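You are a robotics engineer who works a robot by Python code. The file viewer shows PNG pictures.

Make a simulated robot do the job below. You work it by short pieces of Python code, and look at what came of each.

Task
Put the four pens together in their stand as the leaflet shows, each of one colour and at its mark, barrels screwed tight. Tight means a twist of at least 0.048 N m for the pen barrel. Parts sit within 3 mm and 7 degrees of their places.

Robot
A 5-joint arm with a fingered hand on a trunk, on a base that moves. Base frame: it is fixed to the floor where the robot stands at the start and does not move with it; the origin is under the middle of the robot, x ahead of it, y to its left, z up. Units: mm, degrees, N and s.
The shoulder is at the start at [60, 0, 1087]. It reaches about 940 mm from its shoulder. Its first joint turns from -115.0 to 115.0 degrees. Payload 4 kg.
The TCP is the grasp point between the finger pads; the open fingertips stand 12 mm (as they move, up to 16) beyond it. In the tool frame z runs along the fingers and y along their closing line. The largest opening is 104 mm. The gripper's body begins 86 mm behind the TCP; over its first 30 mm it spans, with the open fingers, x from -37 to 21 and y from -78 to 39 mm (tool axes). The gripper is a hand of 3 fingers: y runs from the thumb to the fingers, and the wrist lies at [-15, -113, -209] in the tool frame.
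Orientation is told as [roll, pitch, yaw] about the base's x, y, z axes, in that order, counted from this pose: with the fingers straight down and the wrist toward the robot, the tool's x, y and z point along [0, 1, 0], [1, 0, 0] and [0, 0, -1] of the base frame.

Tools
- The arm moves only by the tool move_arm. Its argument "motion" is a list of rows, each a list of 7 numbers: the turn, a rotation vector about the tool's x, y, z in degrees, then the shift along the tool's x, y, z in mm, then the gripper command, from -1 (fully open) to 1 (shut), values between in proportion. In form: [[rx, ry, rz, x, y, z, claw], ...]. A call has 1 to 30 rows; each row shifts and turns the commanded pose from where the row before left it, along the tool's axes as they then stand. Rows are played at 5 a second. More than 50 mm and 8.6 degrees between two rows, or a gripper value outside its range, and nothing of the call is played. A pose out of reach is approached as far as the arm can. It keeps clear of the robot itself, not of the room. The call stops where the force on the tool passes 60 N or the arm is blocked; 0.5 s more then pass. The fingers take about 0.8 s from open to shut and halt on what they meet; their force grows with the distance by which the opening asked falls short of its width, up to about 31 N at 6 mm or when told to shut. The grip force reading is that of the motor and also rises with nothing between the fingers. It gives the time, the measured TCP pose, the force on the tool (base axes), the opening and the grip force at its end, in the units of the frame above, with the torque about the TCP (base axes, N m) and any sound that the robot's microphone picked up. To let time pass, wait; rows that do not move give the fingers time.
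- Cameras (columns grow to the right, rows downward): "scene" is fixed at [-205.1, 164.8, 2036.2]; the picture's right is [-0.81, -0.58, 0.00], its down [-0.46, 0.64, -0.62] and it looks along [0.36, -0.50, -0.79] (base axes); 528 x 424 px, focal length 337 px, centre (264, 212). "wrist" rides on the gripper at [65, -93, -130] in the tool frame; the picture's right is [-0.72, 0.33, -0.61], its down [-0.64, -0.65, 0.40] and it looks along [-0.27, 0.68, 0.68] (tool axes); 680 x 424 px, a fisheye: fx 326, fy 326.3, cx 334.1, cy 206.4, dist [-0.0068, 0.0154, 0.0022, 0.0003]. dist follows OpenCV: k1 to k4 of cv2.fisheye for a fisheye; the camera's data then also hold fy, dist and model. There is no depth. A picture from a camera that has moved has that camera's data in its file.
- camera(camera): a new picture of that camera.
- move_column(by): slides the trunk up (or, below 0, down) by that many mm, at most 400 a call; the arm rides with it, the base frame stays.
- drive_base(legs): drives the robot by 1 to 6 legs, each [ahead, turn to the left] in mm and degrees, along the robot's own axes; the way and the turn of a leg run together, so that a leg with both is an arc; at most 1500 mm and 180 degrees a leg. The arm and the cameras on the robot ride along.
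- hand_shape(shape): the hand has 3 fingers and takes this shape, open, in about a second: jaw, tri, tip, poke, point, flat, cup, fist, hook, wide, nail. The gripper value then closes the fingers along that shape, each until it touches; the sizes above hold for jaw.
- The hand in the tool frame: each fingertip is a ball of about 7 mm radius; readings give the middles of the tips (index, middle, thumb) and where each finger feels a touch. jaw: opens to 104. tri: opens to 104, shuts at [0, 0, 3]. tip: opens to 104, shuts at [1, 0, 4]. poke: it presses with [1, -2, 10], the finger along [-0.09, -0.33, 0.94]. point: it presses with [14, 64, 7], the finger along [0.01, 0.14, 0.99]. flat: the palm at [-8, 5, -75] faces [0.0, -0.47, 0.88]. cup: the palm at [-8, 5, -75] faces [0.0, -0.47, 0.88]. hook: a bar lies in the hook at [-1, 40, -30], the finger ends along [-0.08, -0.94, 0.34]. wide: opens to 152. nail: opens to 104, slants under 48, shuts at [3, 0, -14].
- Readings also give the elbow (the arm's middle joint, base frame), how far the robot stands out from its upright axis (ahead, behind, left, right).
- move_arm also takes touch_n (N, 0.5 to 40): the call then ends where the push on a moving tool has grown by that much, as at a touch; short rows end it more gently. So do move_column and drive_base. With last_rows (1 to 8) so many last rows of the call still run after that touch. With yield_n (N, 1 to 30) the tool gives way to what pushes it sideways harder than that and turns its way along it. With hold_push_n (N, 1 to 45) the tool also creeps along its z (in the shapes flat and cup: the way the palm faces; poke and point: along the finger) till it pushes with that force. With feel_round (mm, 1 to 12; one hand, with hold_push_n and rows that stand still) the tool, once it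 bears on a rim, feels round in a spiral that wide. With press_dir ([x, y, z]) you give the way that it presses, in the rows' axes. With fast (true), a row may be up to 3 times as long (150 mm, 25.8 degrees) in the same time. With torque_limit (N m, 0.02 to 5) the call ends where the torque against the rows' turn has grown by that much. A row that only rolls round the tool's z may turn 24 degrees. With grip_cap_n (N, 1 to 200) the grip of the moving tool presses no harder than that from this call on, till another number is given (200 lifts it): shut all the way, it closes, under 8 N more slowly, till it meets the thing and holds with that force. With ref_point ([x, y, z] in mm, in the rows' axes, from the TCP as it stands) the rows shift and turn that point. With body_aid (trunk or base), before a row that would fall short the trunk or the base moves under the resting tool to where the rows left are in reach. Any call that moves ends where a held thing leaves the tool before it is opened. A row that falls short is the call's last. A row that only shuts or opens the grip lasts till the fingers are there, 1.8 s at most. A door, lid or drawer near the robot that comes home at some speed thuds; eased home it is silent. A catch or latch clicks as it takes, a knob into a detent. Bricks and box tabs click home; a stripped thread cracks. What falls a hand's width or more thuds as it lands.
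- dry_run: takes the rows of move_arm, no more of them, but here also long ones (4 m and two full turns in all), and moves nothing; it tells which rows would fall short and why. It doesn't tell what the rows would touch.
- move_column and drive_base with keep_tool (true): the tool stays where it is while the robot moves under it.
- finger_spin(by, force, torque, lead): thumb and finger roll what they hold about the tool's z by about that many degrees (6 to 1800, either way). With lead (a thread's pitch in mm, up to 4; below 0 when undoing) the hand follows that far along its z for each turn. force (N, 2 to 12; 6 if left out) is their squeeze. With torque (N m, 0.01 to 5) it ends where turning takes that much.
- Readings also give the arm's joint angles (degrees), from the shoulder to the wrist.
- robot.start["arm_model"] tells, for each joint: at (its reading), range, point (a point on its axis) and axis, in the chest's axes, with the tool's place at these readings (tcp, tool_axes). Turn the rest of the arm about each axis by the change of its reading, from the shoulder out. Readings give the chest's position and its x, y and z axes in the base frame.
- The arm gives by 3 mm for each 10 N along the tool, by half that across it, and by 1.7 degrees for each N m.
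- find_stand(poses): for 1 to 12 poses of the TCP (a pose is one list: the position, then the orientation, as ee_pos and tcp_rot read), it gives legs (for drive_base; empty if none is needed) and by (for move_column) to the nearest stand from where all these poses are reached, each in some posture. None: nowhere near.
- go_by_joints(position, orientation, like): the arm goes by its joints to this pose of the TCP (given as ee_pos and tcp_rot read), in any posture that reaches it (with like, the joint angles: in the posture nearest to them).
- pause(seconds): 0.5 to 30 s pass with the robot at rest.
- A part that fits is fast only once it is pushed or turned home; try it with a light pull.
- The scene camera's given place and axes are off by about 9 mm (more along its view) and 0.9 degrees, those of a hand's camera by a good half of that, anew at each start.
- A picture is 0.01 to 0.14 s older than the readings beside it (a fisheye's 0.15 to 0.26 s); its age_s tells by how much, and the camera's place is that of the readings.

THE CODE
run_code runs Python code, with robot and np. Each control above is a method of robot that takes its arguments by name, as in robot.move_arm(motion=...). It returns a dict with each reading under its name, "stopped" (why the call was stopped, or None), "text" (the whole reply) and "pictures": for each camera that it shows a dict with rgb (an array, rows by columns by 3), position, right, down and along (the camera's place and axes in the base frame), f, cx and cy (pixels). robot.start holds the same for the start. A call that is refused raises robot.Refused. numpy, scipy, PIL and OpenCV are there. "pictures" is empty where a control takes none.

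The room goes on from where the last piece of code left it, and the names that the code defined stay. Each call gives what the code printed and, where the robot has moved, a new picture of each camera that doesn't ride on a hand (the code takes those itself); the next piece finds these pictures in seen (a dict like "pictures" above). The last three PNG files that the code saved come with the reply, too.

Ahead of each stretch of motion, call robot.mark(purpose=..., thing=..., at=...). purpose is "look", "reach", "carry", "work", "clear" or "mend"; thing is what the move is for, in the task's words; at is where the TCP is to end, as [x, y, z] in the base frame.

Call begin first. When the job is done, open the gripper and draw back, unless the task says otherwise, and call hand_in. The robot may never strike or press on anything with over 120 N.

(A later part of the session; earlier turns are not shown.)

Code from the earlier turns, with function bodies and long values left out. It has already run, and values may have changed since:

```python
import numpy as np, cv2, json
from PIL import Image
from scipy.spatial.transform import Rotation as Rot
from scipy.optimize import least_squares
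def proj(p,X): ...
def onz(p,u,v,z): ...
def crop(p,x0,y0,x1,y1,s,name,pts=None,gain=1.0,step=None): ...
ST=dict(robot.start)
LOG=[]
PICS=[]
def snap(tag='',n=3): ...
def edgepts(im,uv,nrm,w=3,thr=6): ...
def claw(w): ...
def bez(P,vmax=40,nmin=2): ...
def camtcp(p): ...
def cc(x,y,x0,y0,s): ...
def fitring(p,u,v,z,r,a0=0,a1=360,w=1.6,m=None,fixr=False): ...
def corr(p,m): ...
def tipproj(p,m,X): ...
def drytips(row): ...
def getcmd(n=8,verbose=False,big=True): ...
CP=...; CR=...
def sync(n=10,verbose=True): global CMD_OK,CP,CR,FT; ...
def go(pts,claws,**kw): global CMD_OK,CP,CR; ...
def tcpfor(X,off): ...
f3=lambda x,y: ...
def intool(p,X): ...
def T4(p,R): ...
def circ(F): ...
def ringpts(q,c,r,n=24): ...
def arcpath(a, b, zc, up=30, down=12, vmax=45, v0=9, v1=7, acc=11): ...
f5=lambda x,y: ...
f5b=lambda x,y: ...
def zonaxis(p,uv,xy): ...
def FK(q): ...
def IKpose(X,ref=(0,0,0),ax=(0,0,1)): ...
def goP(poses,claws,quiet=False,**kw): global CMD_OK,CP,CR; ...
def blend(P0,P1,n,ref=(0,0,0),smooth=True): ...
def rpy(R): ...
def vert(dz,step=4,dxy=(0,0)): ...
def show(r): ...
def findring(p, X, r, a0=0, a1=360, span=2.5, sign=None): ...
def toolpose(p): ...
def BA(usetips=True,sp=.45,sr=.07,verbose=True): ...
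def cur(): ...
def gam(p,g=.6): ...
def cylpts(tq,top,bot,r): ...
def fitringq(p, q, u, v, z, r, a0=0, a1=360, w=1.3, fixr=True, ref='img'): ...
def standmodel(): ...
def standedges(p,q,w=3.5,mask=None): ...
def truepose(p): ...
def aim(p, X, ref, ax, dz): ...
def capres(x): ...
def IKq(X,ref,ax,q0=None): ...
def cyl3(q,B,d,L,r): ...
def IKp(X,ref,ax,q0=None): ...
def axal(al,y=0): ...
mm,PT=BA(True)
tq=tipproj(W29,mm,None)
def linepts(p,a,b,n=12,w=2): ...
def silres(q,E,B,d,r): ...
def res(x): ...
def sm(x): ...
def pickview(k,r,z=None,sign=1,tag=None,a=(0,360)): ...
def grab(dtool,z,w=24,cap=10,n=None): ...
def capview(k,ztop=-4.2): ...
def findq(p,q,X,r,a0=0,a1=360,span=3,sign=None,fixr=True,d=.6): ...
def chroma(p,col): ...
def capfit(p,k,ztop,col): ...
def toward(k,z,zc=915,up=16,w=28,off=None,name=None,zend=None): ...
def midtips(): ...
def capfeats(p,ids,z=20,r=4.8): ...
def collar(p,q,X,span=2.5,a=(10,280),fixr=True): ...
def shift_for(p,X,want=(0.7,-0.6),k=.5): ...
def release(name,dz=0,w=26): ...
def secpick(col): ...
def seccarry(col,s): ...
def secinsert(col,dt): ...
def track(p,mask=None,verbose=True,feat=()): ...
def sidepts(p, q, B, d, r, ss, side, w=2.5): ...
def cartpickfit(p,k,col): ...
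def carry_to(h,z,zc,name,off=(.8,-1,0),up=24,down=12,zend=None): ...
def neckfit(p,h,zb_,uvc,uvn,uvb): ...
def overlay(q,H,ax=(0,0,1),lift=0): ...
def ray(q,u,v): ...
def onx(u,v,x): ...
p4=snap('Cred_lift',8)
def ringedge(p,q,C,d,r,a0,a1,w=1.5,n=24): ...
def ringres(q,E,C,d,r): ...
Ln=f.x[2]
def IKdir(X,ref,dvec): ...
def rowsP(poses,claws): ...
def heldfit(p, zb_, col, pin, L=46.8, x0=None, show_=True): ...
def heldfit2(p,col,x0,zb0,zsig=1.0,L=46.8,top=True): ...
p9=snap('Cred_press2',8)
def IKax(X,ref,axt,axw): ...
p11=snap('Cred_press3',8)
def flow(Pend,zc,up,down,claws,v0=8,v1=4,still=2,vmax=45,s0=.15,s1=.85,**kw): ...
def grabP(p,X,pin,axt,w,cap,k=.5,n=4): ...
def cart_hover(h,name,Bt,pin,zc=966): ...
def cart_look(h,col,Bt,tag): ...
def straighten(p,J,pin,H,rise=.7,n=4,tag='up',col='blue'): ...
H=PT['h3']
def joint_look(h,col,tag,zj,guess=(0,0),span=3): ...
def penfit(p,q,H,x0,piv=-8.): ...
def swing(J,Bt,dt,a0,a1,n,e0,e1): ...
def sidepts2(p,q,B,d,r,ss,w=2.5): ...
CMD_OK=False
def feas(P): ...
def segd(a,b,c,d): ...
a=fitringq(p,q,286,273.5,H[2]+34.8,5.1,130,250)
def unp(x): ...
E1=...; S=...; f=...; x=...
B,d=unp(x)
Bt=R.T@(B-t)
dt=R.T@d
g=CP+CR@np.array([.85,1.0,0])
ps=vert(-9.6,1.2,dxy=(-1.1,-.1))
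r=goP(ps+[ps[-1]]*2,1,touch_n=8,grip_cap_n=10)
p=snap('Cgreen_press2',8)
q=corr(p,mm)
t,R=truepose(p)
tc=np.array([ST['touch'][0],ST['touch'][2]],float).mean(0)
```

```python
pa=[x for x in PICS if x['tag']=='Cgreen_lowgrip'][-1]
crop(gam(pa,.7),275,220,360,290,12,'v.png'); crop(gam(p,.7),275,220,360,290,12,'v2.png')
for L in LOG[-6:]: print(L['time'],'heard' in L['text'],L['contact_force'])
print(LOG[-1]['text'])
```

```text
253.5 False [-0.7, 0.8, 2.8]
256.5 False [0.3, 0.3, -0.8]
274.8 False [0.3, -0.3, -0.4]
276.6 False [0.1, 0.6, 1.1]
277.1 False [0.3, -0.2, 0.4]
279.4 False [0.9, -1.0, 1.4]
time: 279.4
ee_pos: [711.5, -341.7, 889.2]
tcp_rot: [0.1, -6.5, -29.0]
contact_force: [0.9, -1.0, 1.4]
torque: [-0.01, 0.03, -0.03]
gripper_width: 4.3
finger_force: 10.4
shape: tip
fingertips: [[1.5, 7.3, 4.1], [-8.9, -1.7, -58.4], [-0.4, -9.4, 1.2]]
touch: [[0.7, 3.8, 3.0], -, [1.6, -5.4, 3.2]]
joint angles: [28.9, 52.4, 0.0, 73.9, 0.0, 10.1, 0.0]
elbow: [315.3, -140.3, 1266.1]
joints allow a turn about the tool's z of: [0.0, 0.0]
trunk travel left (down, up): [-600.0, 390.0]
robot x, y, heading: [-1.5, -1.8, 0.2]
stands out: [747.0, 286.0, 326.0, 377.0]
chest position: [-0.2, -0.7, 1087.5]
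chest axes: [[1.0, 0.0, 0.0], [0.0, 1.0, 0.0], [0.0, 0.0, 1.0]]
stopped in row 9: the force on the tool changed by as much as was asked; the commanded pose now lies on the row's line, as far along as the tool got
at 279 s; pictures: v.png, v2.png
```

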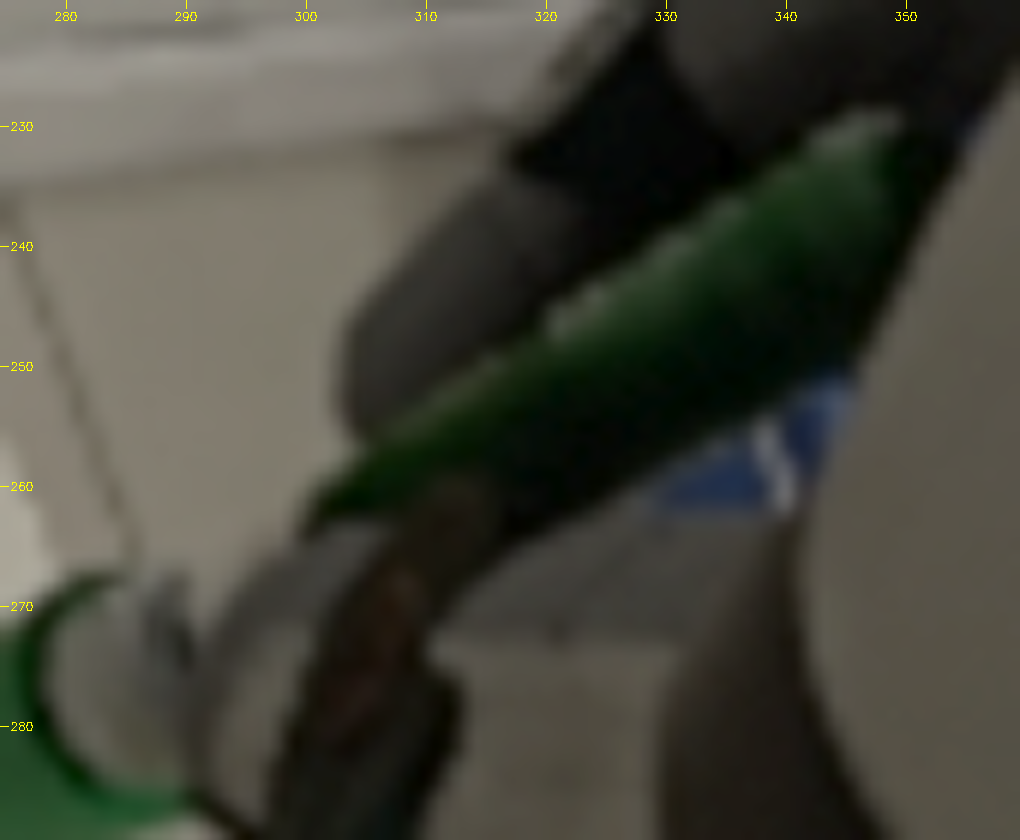

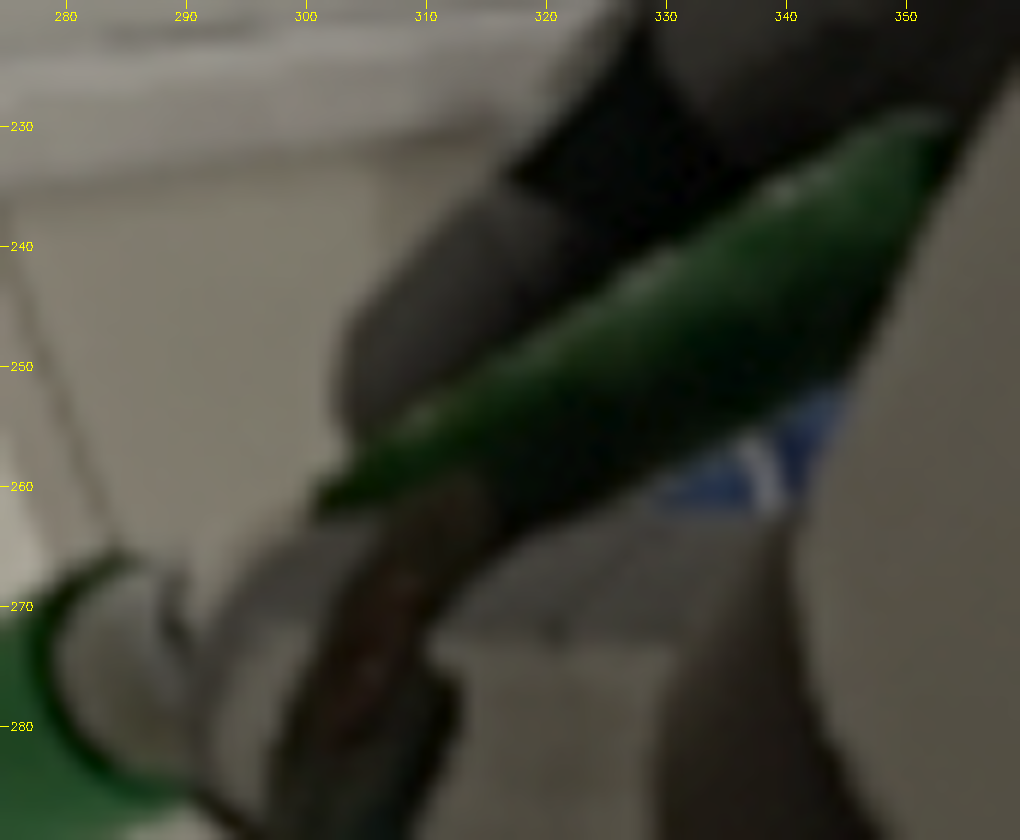

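```python
sync(verbose=False)
ps=vert(-8.4,1.2)
r=goP(ps+[ps[-1]]*2,1,touch_n=8.8); show(r)
p=snap('Cgreen_press3',8); track(p); q=corr(p,mm); t,R=truepose(p); print(t,ST['finger_force'])
crop(gam(p,.7),255,220,360,310,10,'v.png')
```

```text
t 281.6 pos [711.1, -341.7, 884.8] rot [0.1, -6.9, -28.8] F [-0.1, 0.3, 8.1] T [0.03, -0.01, -0.02] w 4.7 ff 10.0 stop None
    mean force: [0.04, 0.19, 7.91] | fingertips: [[2.6, 8.1, 4.3], [-8.9, -1.7, -58.4], [0.9, -10.1, 1.6]] | touch: [[0.5, 2.5, 3.8], -, [0.6, -5.1, 2.8]] | heard: snap
track dp [ 0.5   0.19  0.47  0.03  0.01 -0.05] {'back': 63, 'front': 85}
[ 712.49 -341.47  885.55] 10.0
at 282 s; pictures: scene, v.png
```

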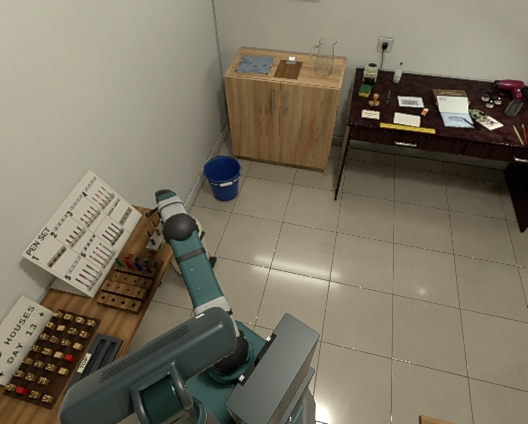

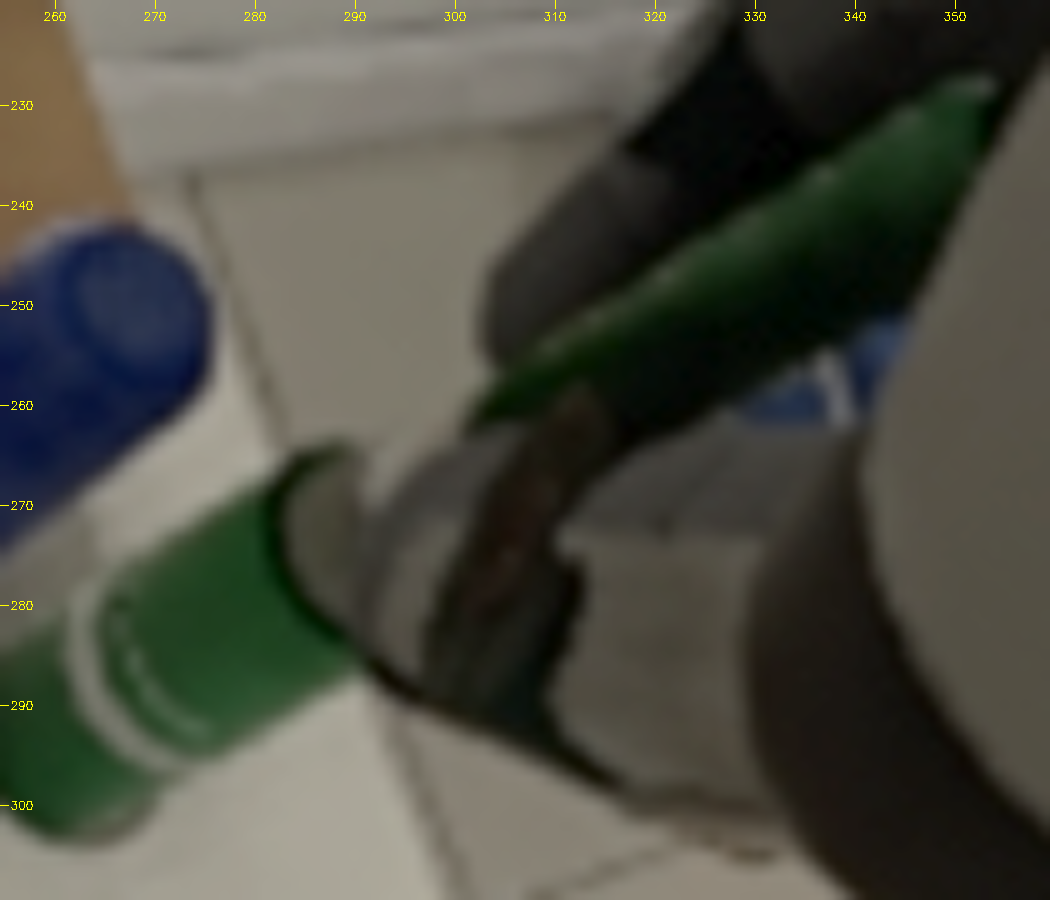

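```python
px=PICS[1]; g=gam(px,.8); g=g['rgb'] if isinstance(g,dict) else g
Image.fromarray(g).resize((1700,1060),Image.LANCZOS).save('v.png')
px=PICS[5]
if 'dp' not in px: track(px)
qx=corr(px,mm); c=proj(qx,PT['h0']).astype(int); print(c)
crop(gam(px,.7),c[0]-40,c[1]-35,c[0]+90,c[1]+35,9,'v2.png')
px=PICS[39]
if 'dp' not in px: track(px)
qx=corr(px,mm); c=proj(qx,PT['h1']).astype(int); print(c)
crop(gam(px,.7),c[0]-80,c[1]-45,c[0]+100,c[1]+35,7,'v3.png')
```

```text
[270 291]
[202 294]
at 282 s; pictures: v.png, v2.png, v3.png
```

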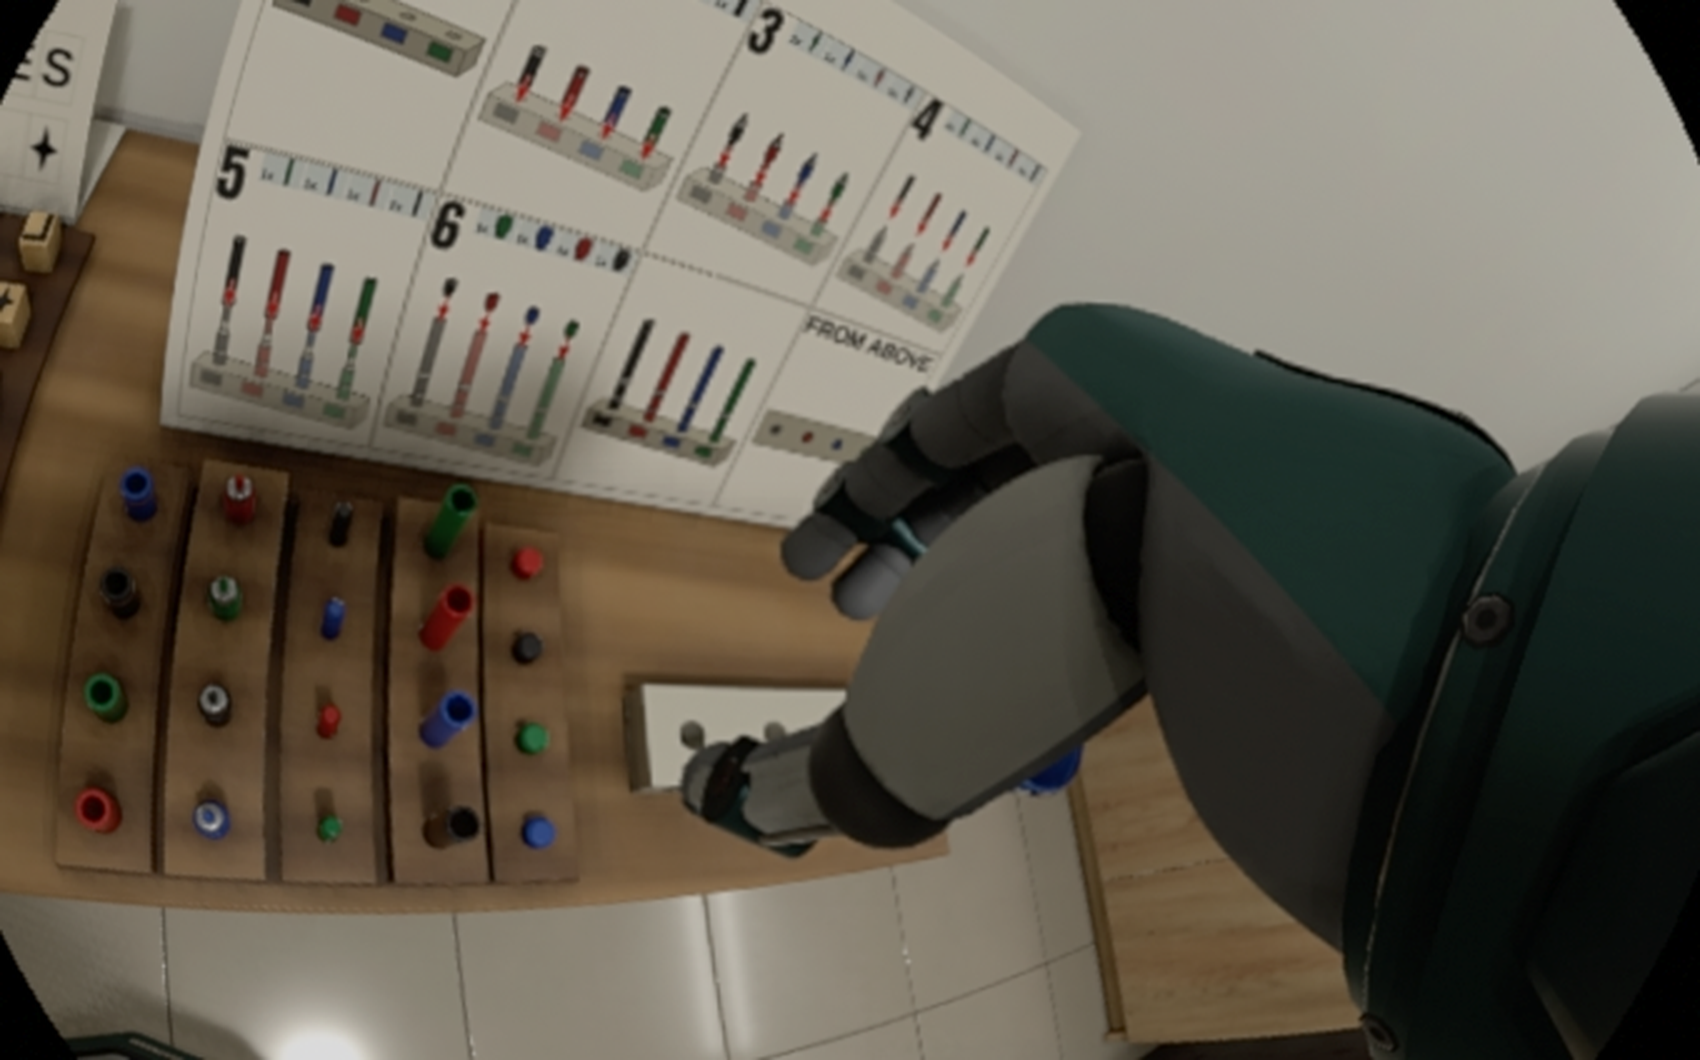

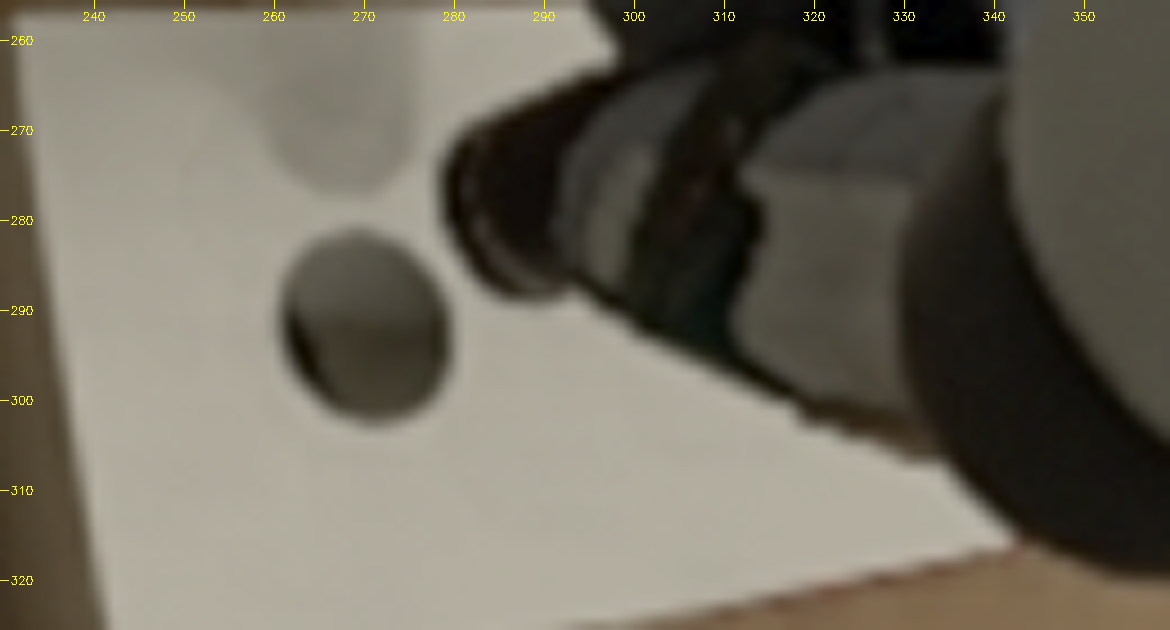

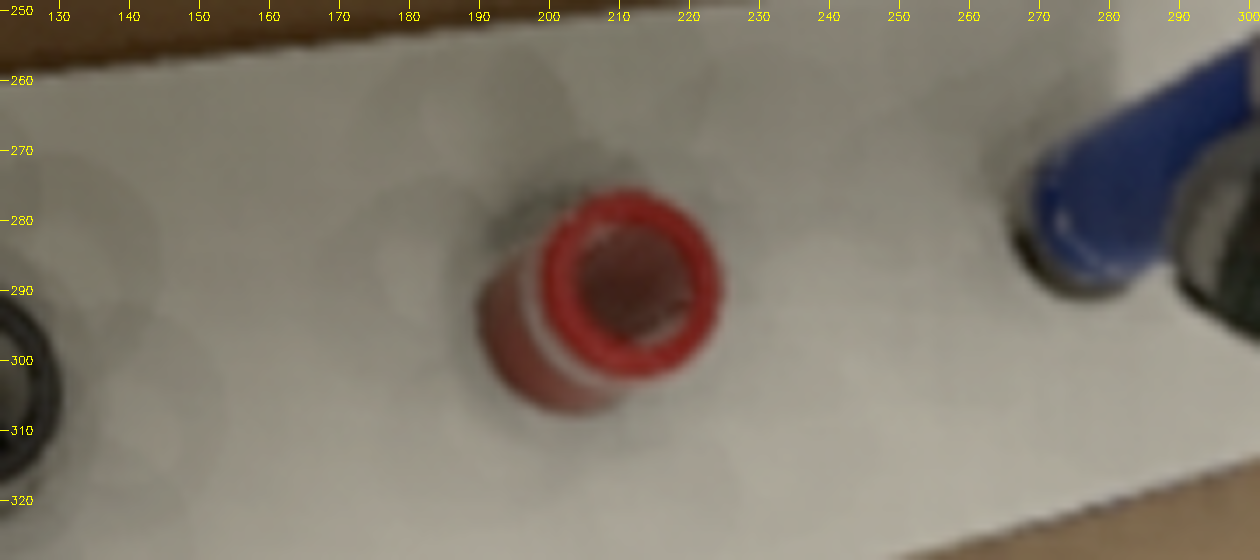

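```python
def G(p,g=.7):
    o=gam(p,g); return o['rgb'] if isinstance(o,dict) else o
ims=[]
idx=[47,55,59,67,77,69,57,37]
W=np.zeros((4*318,2*510,3),np.uint8)
for k,i in enumerate(idx):
    im=cv2.resize(G(PICS[i]),(510,318),interpolation=cv2.INTER_AREA); cv2.putText(im,str(i),(5,20),0,.7,(255,255,0),2)
    W[(k//2)*318:(k//2+1)*318,(k%2)*510:(k%2+1)*510]=im
Image.fromarray(W).save('v.png')
```

```text
at 282 s; pictures: v.png
```

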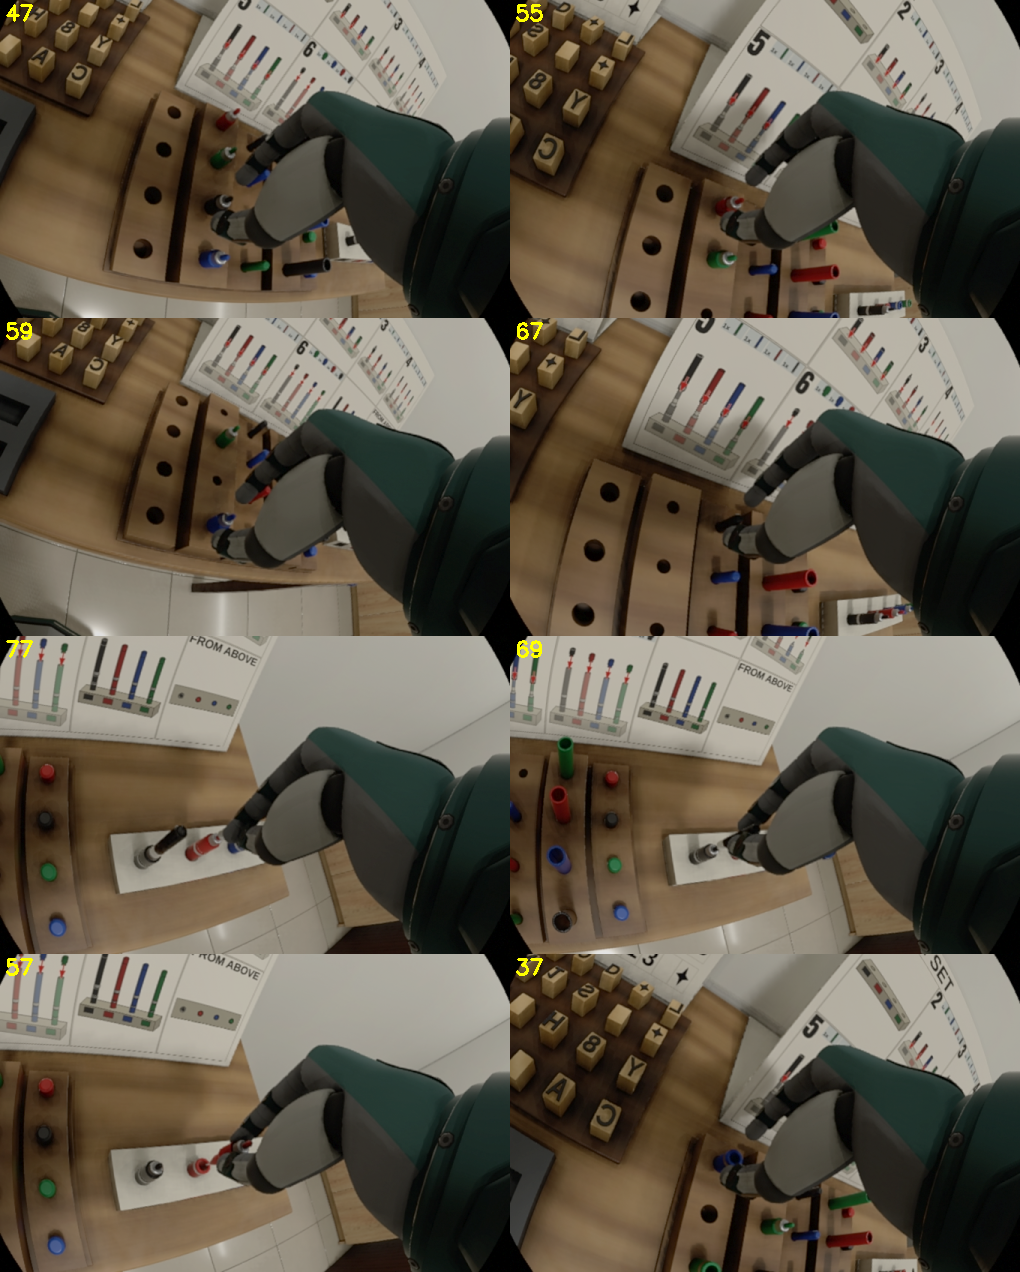

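```python
ud=PT['h3']-PT['h0']; ud[2]=0; ud/=np.linalg.norm(ud)
def leafgrid(x,s0,s1,t0,t1,res):
    al,az,off=np.radians(x[0]),np.radians(x[1]),x[2]
    u=Rot.from_rotvec([0,0,az]).apply(ud); n=np.array([-u[1],u[0],0]); v=n*np.sin(al)+np.array([0,0,np.cos(al)])
    S,T=np.meshgrid(np.arange(s0,s1,res),np.arange(t1,t0,-res))
    return PT['leafbl']+n*off+S[...,None]*u+T[...,None]*v
def rect(p,X):
    uv=proj(corr(p,mm),X.reshape(-1,3)).reshape(*X.shape[:2],2).astype(np.float32)
    return cv2.remap(p['rgb'].astype(np.float32),uv[...,0],uv[...,1],cv2.INTER_CUBIC)
def ncc(a,b):
    a=a.mean(2);b=b.mean(2); a=cv2.GaussianBlur(a,(0,0),1)-cv2.GaussianBlur(a,(0,0),6); b=cv2.GaussianBlur(b,(0,0),1)-cv2.GaussianBlur(b,(0,0),6); return (a*b).sum()/np.sqrt((a*a).sum()*(b*b).sum())
def cost(x):
    X=leafgrid(x,5,100,25,125,1.); a=rect(PICS[67],X); return -ncc(a,rect(PICS[1],X))-ncc(a,rect(PICS[59],X))-ncc(a,rect(PICS[47],X))
best=min(((cost([a,z,o]),a,z,o) for a in range(10,55,3) for z in (-3,0,3) for o in (-4,0,4)))
from scipy.optimize import minimize
f=minimize(cost,best[1:],method='Nelder-Mead'); print(best,f.x,f.fun); LX=f.x
X=leafgrid(LX,0,110,10,135,.12); Image.fromarray(np.clip(rect(PICS[67],X)*1.6,0,255).astype(np.uint8)).save('v.png')
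X=leafgrid(LX,205,320,30,135,.11)
acc=[rect(PICS[i],X) for i in (77,78,76,75,71,69)]
Image.fromarray(np.clip(acc[0]*1.4,0,255).astype(np.uint8)).save('v2.png')
```

```text
(np.float32(-2.68933), 31, -3, 0) [30.3  -1.61  0.  ] -2.6969552040100098
at 282 s; pictures: v.png, v2.png
```

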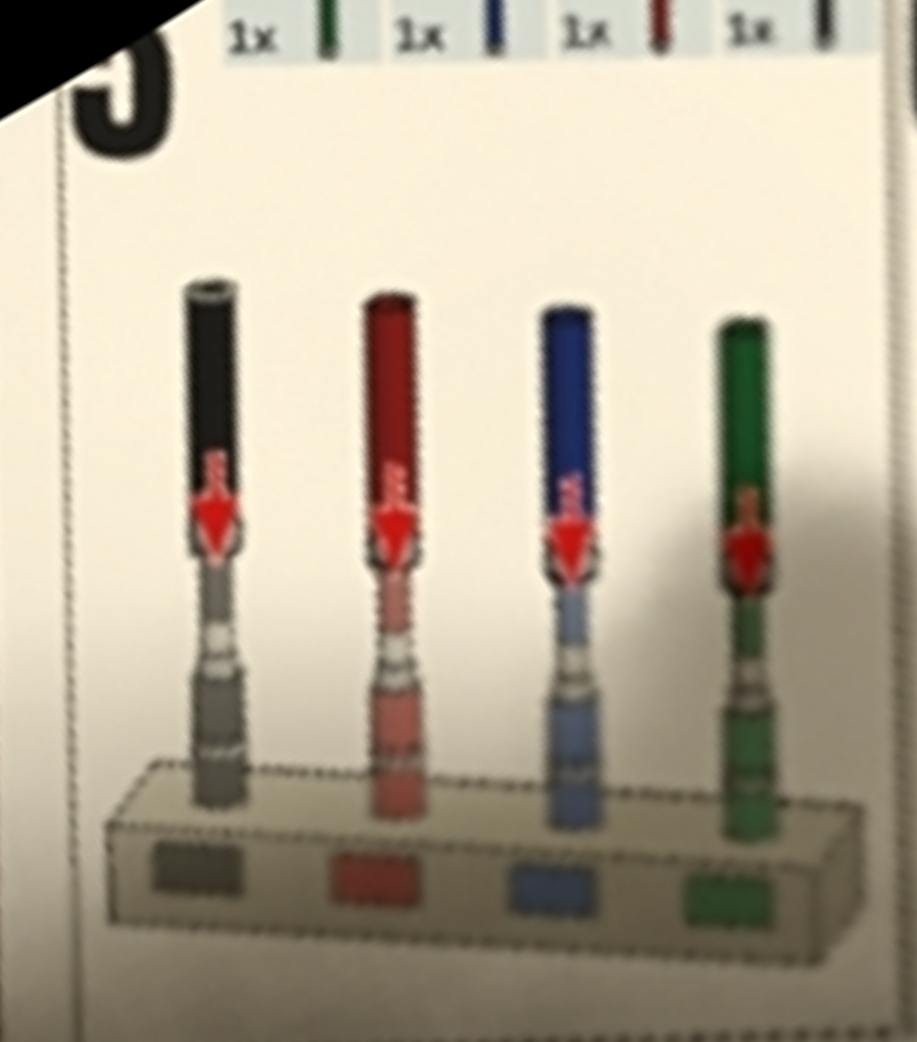

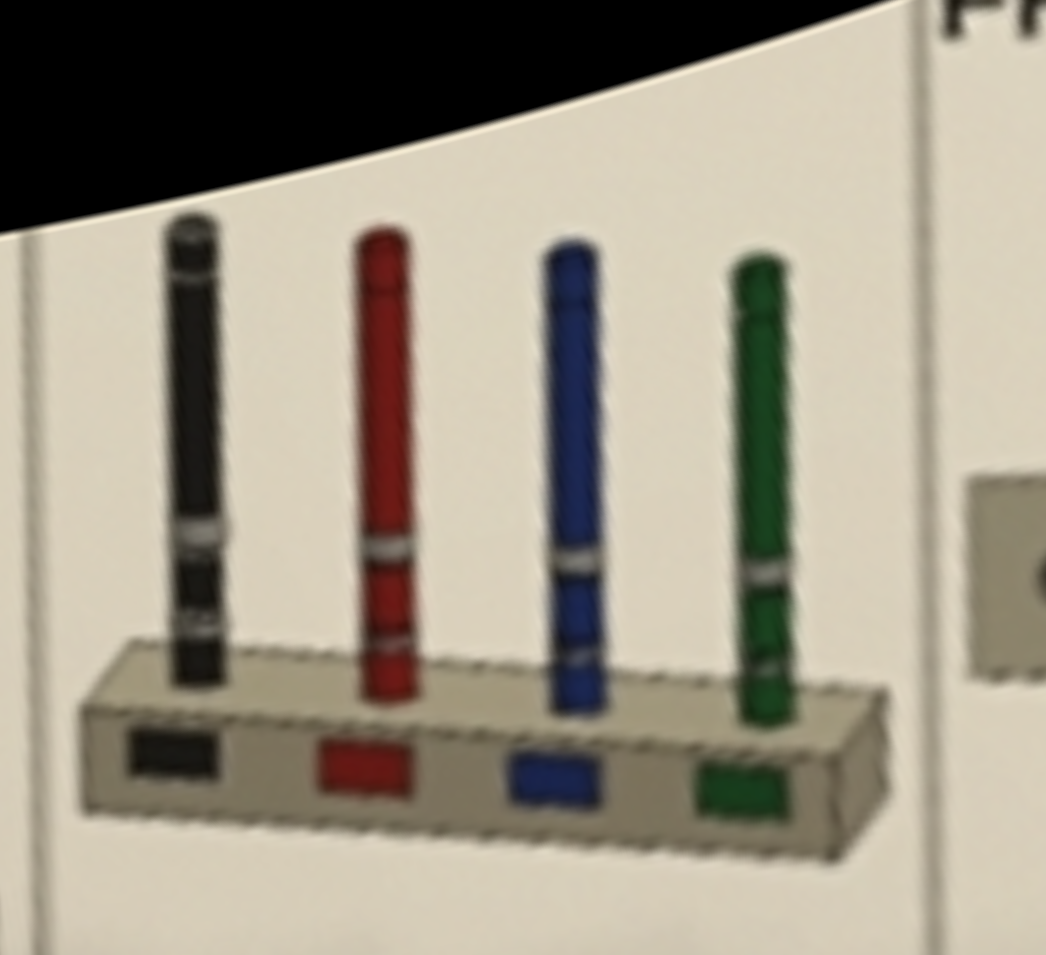

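```python
if not CMD_OK: sync(verbose=False)
robot.mark(purpose='clear',thing='green cartridge',at=[float(CP[0]),float(CP[1]),float(CP[2]+52)])
ps=[(CP+[-.4,.2,2.2],CR),(CP+[-.8,.4,4.2],CR)]
r=goP(ps+[ps[-1]]*2,[1,1,claw(24),claw(24)]); show(r)
VERT=np.array([0,0,1.]); PINB=np.array([.6,-.8,3.3])
X=PT['Dblack'].copy(); X[2]=861.3
Pg=IKpose(X,PINB,VERT); Ph=(Pg[0]+[0,0,30],Pg[1]); print(Pg[0],rpy(Pg[1]))
robot.mark(purpose='reach',thing='black barrel',at=[float(v) for v in Pg[0]])
flow(Ph,948,48,12,[claw(24)]*5+[claw(30)],still=3,s0=.3)
p=snap('overDblack',8); q=corr(p,mm)
crop(gam(p,.5),250,225,350,305,10,'v.png',pts=np.vstack([ringpts(q,PT['Dblack'],6.7,12),ringpts(q,np.r_[PT['Dblack'][:2],830.5],7.5,12)]))
Image.fromarray(G(p)).resize((1360,848),Image.BICUBIC).save('v2.png')
```

```text
t 283.4 pos [712.2, -341.5, 885.0] rot [-0.1, -6.5, -28.9] F [0.6, 1.3, -0.1] T [-0.01, -0.03, 0.0] w 25.3 ff 0.0 stop None
    mean force: [0.06, 0.3, -0.11] | fingertips: [[0.0, 19.5, 3.5], [-10.2, -4.0, -47.7], [-0.2, -20.6, 3.1]]
[569.77 -96.64 864.6 ] [ -0.     0.   -12.45]
t 287.3 pos [569.5, -97.3, 895.7] rot [0.1, 0.0, -12.5] F [0.3, -0.3, 0.0] T [-0.01, -0.01, 0.01] w 29.3 ff 0.0 stop None
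    mean force: [0.25, 0.35, 0.38] | fingertips: [[-0.4, 22.1, 2.8], [-8.6, -3.2, -47.1], [0.8, -24.1, 2.6]]
at 287 s; pictures: scene, v.png, v2.png
```

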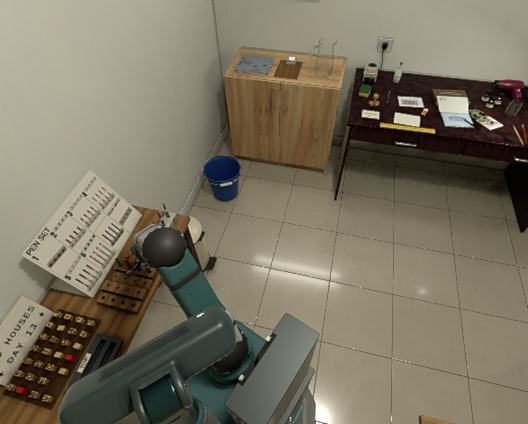

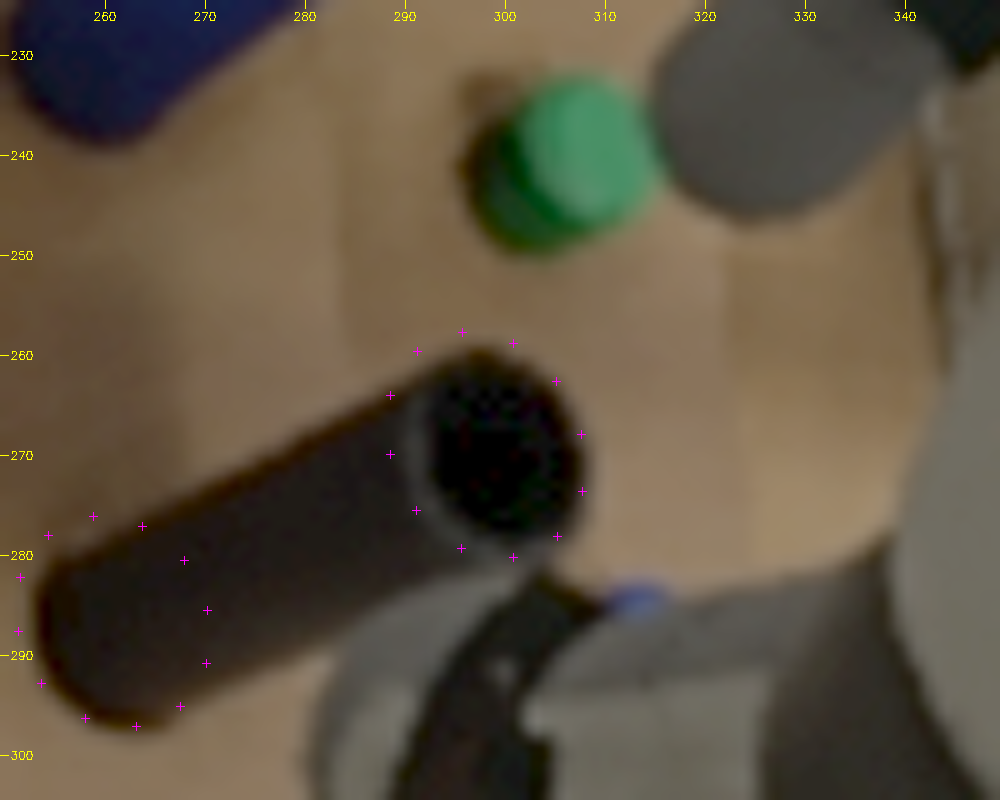

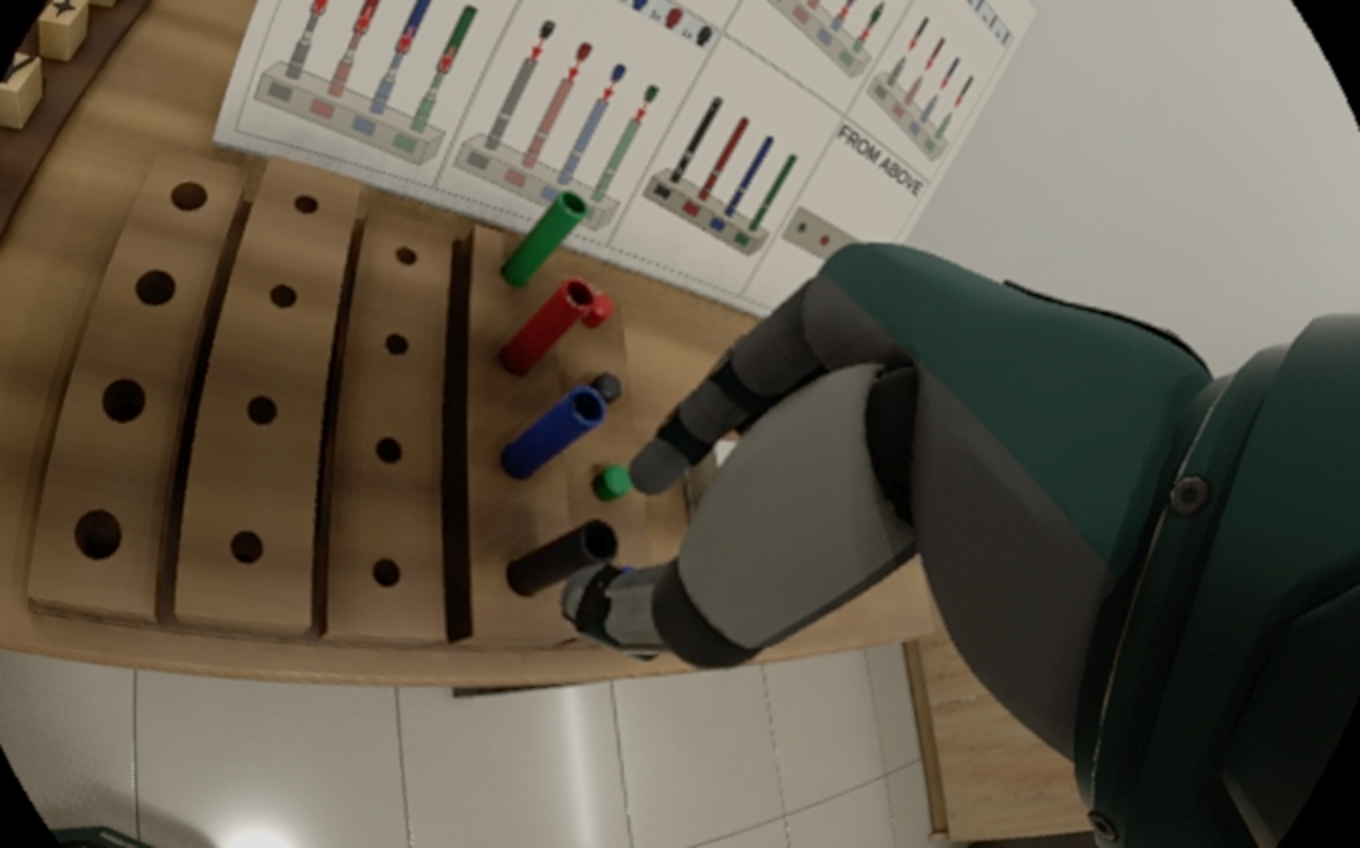

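```python
def barrelfit(p,k,col,zsig=.4):
    q=corr(p,mm); X=PT[k].copy(); x=np.r_[X[:2],X[2],6.5,831.5]; up=np.array([0,0,1.])
    pc=p if col=='black' else chroma(p,col)
    for it in range(3):
        T=x[:3]; Bq=np.r_[x[:2],x[4]]
        S=np.vstack([sidepts(pc,q,T,-up,x[3],np.arange(3,42,2.),1),sidepts(pc,q,T,-up,x[3],np.arange(30,44,1.5),-1)])
        Et=ringedge(pc,q,T,up,x[3]-.2,265,385,w=2); Eb=ringedge(pc,q,Bq,up,x[3]+.3,100,220,w=2)
        def rs(x): return np.r_[silres(q,S,x[:3],up,x[3])/.3,ringres(q,Et,x[:3],up,x[3]-.15)/.4,ringres(q,Eb,np.r_[x[:2],x[4]],up,x[3]+.3)/.4,(x[2]-X[2])/zsig*3,(x[3]-6.5)/.2]
        f=least_squares(rs,x,loss='soft_l1'); x=f.x
    print(k,'seen-map',x[:3]-X,'r',x[3].round(2),'rack',x[4].round(1),'rms',np.std(f.fun).round(2))
    crop(gam(p,.5),245,245,325,305,12,'v.png',pts=np.vstack([S,Et,Eb,ringpts(q,x[:3],x[3],12)]))
    return x[:3]
T=barrelfit(p,'Dblack','black'); t,R=toolpose(p); print(R.T@(T-t),CP-t)
```

```text
Dblack seen-map [-0.46 -0.91  0.  ] r 6.56 rack 829.4 rms 0.36
[-0.05 -1.06 16.02] [ 0.09  0.35 -0.68]
at 287 s; pictures: v.png
```

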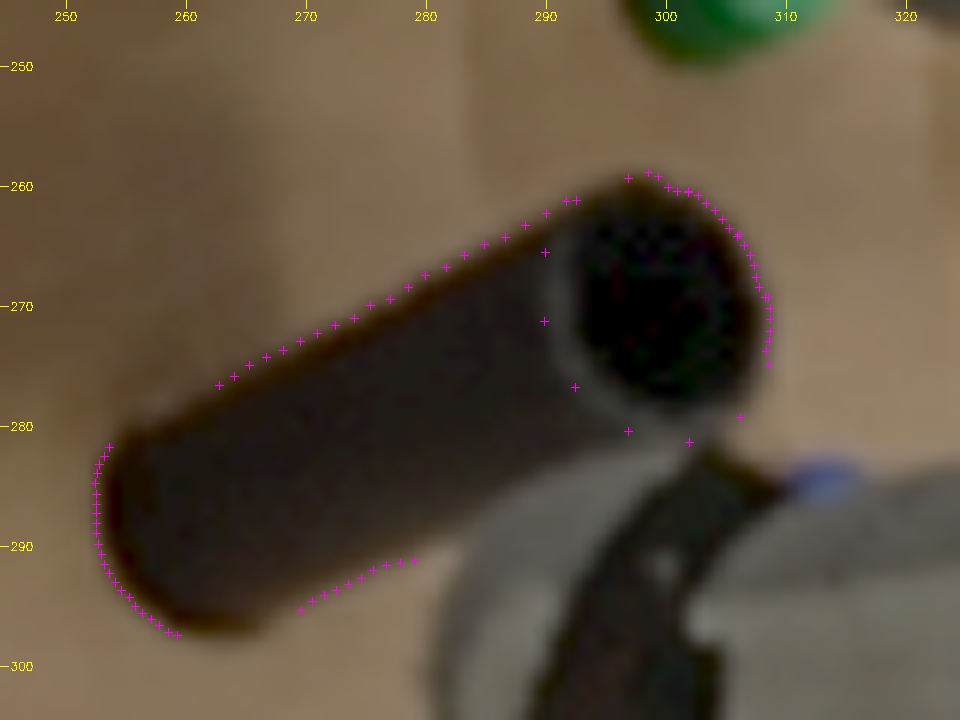

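```python
X=T.copy(); X[2]=861.3
p=grabP(p,X,PINB,VERT,25,10,n=5)
t,R=toolpose(p); zbar=.5*(t[2]+CP[2])-804.6; tc=np.array([ST['touch'][0],ST['touch'][2]],float).mean(0); print('pinch',tc,'zbar',zbar)
assert abs(tc[0]-.6)<1.6 and ST['finger_force']>7
Bt=np.array([tc[0],tc[1]-2.0,zbar])
Ph=IKpose(PT['h0']+[0,0,89+7],Bt,VERT); print(Ph[0])
robot.mark(purpose='carry',thing='black barrel',at=[float(Ph[0][0]),float(Ph[0][1]),float(863.7+zbar+4)])
flow(Ph,Ph[0][2]+8,32,6,1,v0=7,v1=3,still=3)
p=snap('Dblack_over',8); track(p); q=corr(p,mm); t,R=truepose(p); H=PT['h0']
crop(gam(p,.6),205,235,345,335,8,'v.png',pts=np.vstack([cyl3(tq,Bt,-VERT,75,6.5),ringpts(q,H+[0,0,88.8],3.85,12),ringpts(q,H+[0,0,34.8],6.4,12)]))
```

```text
cmd-read [ 0.09  0.35 -0.68]
t 289.8 pos [568.9, -98.4, 864.2] rot [0.1, 0.0, -12.5] F [0.9, -0.2, -0.7] T [0.02, 0.01, 0.04] w 9.7 ff 10.2 stop None
    mean force: [-0.14, -0.05, 0.42] | fingertips: [[0.5, 9.6, 4.3], [-9.3, -2.7, -49.2], [-0.3, -13.0, 3.0]] | touch: [[2.0, 4.8, 3.6], -, [1.1, -8.6, 3.0]]
read [569.15 -98.29 864.32] cmd [569.35 -97.37 864.6 ]
pinch [ 1.55 -1.9   3.3 ] zbar 59.86160960060408
[ 660.19 -202.97  984.71]
t 292.9 pos [660.5, -202.0, 985.0] rot [0.0, 0.2, -20.0] F [0.4, 0.3, -0.1] T [0.0, 0.02, -0.01] w 6.6 ff 10.0 stop None
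    mean force: [0.31, -0.1, 0.07] | fingertips: [[0.5, 9.6, 4.3], [-7.9, -2.4, -58.9], [-0.3, -13.0, 3.0]] | touch: [[0.8, 5.6, 4.8], -, [1.6, -8.4, 3.1]]
track dp [ 0.59 -0.23 -1.09 -0.   -0.01  0.01] {'back': 35, 'front': 51, 'left': 23}
at 293 s; pictures: scene, v.png
```

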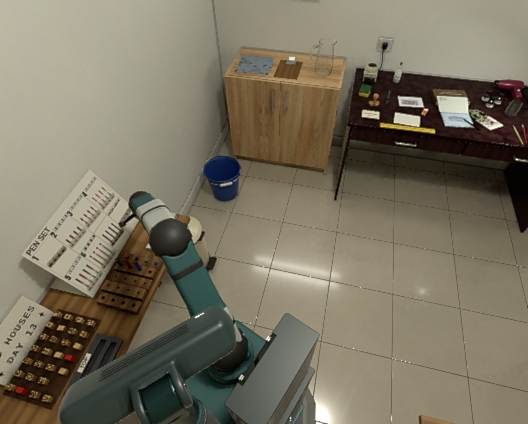

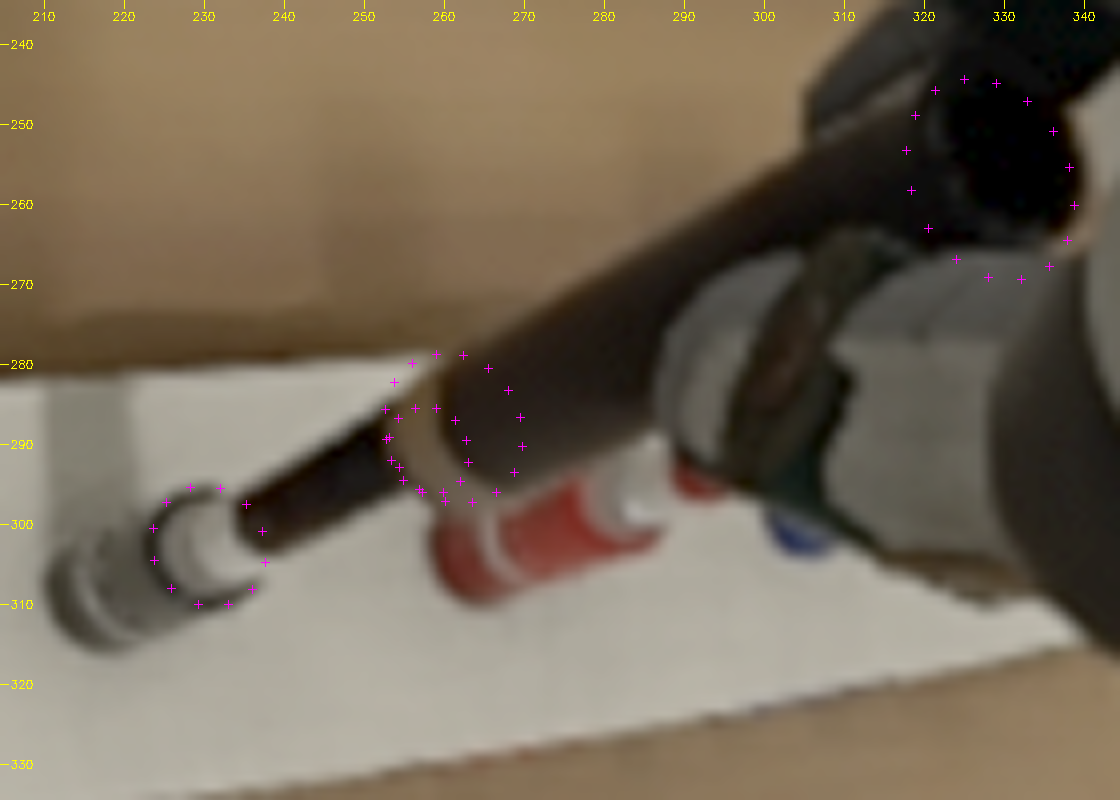

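```python
def cartfit(pics,h,col,x0=(0,0,0,0),top=88.6,draw=True):
    H=PT[h]; x=np.r_[x0,top].astype(float)
    def unp(x):
        B=H+[x[0],x[1],42]; T=H+[x[2],x[3],x[4]]; return B,(T-B)/np.linalg.norm(T-B),T
    for it in range(3):
        B,d,T=unp(x); D=[]
        for pp,smax,usetop in pics:
            qq=corr(pp,mm); pc=pp if col=='black' else chroma(pp,col)
            uv,nr=sidepts2(pp,qq,B,d,3.85,np.arange(14,smax,1.5)); S=edgepts(pc['rgb'],uv,nr,3.5 if it==0 else 2,2)[0]
            ax=proj(qq,T)-proj(qq,B); a=np.degrees(np.arctan2(ax[1],ax[0]))
            Et=ringedge(pc,qq,T,d,3.75,a-70,a+70,w=3.5 if it==0 else 2) if usetop else np.zeros((0,2))
            Eb=ringedge(pp,qq,B+9.5*d,d,3.85,a+120,a+240,w=2)
            D.append((qq,S,Et,Eb))
        def rs(x):
            B,d,T=unp(x); o=[[(x[4]-top)/.3],x[:2]/.6]
            for qq,S,Et,Eb in D: o+=[silres(qq,S,B,d,3.95)/.5,ringres(qq,Et,T,d,3.85)/.5,ringres(qq,Eb,B+9.8*d,d,3.85)/1.2]
            return np.concatenate(o)
        f=least_squares(rs,x,loss='soft_l1'); x=f.x
    B,d,T=unp(x); print(h,'cartridge foot',B-H,'top',T-H,'rms',np.std(f.fun).round(2),[len(a[1]) for a in D])
    return B,d,T
print('blk',); Bk,dk,Tk=cartfit([(p4,42,True),(p9,42,True),(p11,42,True),(p,34,False)],'h0','black',(0,0,1.2,1.0))
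for pp,uv in [(p4,(216,275.5)),(p9,(235,259))]: print(onz(corr(pp,mm),*uv,H[2]+88.6)-H)
def barrelheld(p,col,Bt,zsig=.4,L=75.):
    tc=np.array([p['st']['touch'][0],p['st']['touch'][2]],float).mean(0); x=np.r_[Bt,tc[:2]]; zb0=Bt[2]
    def unp(x): B=x[:3].copy(); d=np.r_[x[3:],3.5]-B; return B,d/np.linalg.norm(d)
    pc=p if col=='black' else chroma(p,col)
    for it in range(3):
        B,d=unp(x); S=np.vstack([sidepts(pc,tq,B,d,6.55,np.arange(10,48,1.5),1),sidepts(pc,tq,B,d,6.55,np.arange(10,24,1.),-1)])
        E0=ringedge(p,tq,B,d,6.5,110,230,w=2)
        def rs(x):
            B,d=unp(x); return np.r_[silres(tq,S,B,d,6.55)/.4,ringres(tq,E0,B,d,6.5)/.5,(x[3:]-tc[:2])/.3,(x[2]-zb0)/zsig*3]
        f=least_squares(rs,x,loss='soft_l1'); x=f.x
    B,d=unp(x); print('touch',tc,'pin',x[3:],'end',B,'axis',d,'rms',np.std(f.fun).round(2))
    return B,d,np.vstack([S,E0])
B2,d2,E=barrelheld(p,'black',Bt); print('end in base',t+R@B2-H,'axis',R@d2,'cmd-true',CP-t)
crop(gam(p,.6),225,255,305,315,13,'v.png',pts=np.vstack([E,cyl3(tq,B2,d2,75,6.5),cyl3(q,Bk,dk,46.8,3.85)]))
```

```text
blk
h0 cartridge foot [-0.59  0.36 42.  ] top [ 1.44  0.76 89.71] rms 0.39 [38, 38, 38, 28]
[ 1.95  0.44 88.6 ]
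[ 1.93  0.19 88.6 ]
touch [ 1.2  -1.4   3.95] pin [ 0.73 -1.5 ] end [ 0.86 -4.76 59.87] axis [-0.    0.06 -1.  ] rms 0.87
end in base [-0.58  0.47 95.25] axis [ 0.06 -0.02  1.  ] cmd-true [-0.61 -0.74  0.75]
at 293 s; pictures: v.png
```

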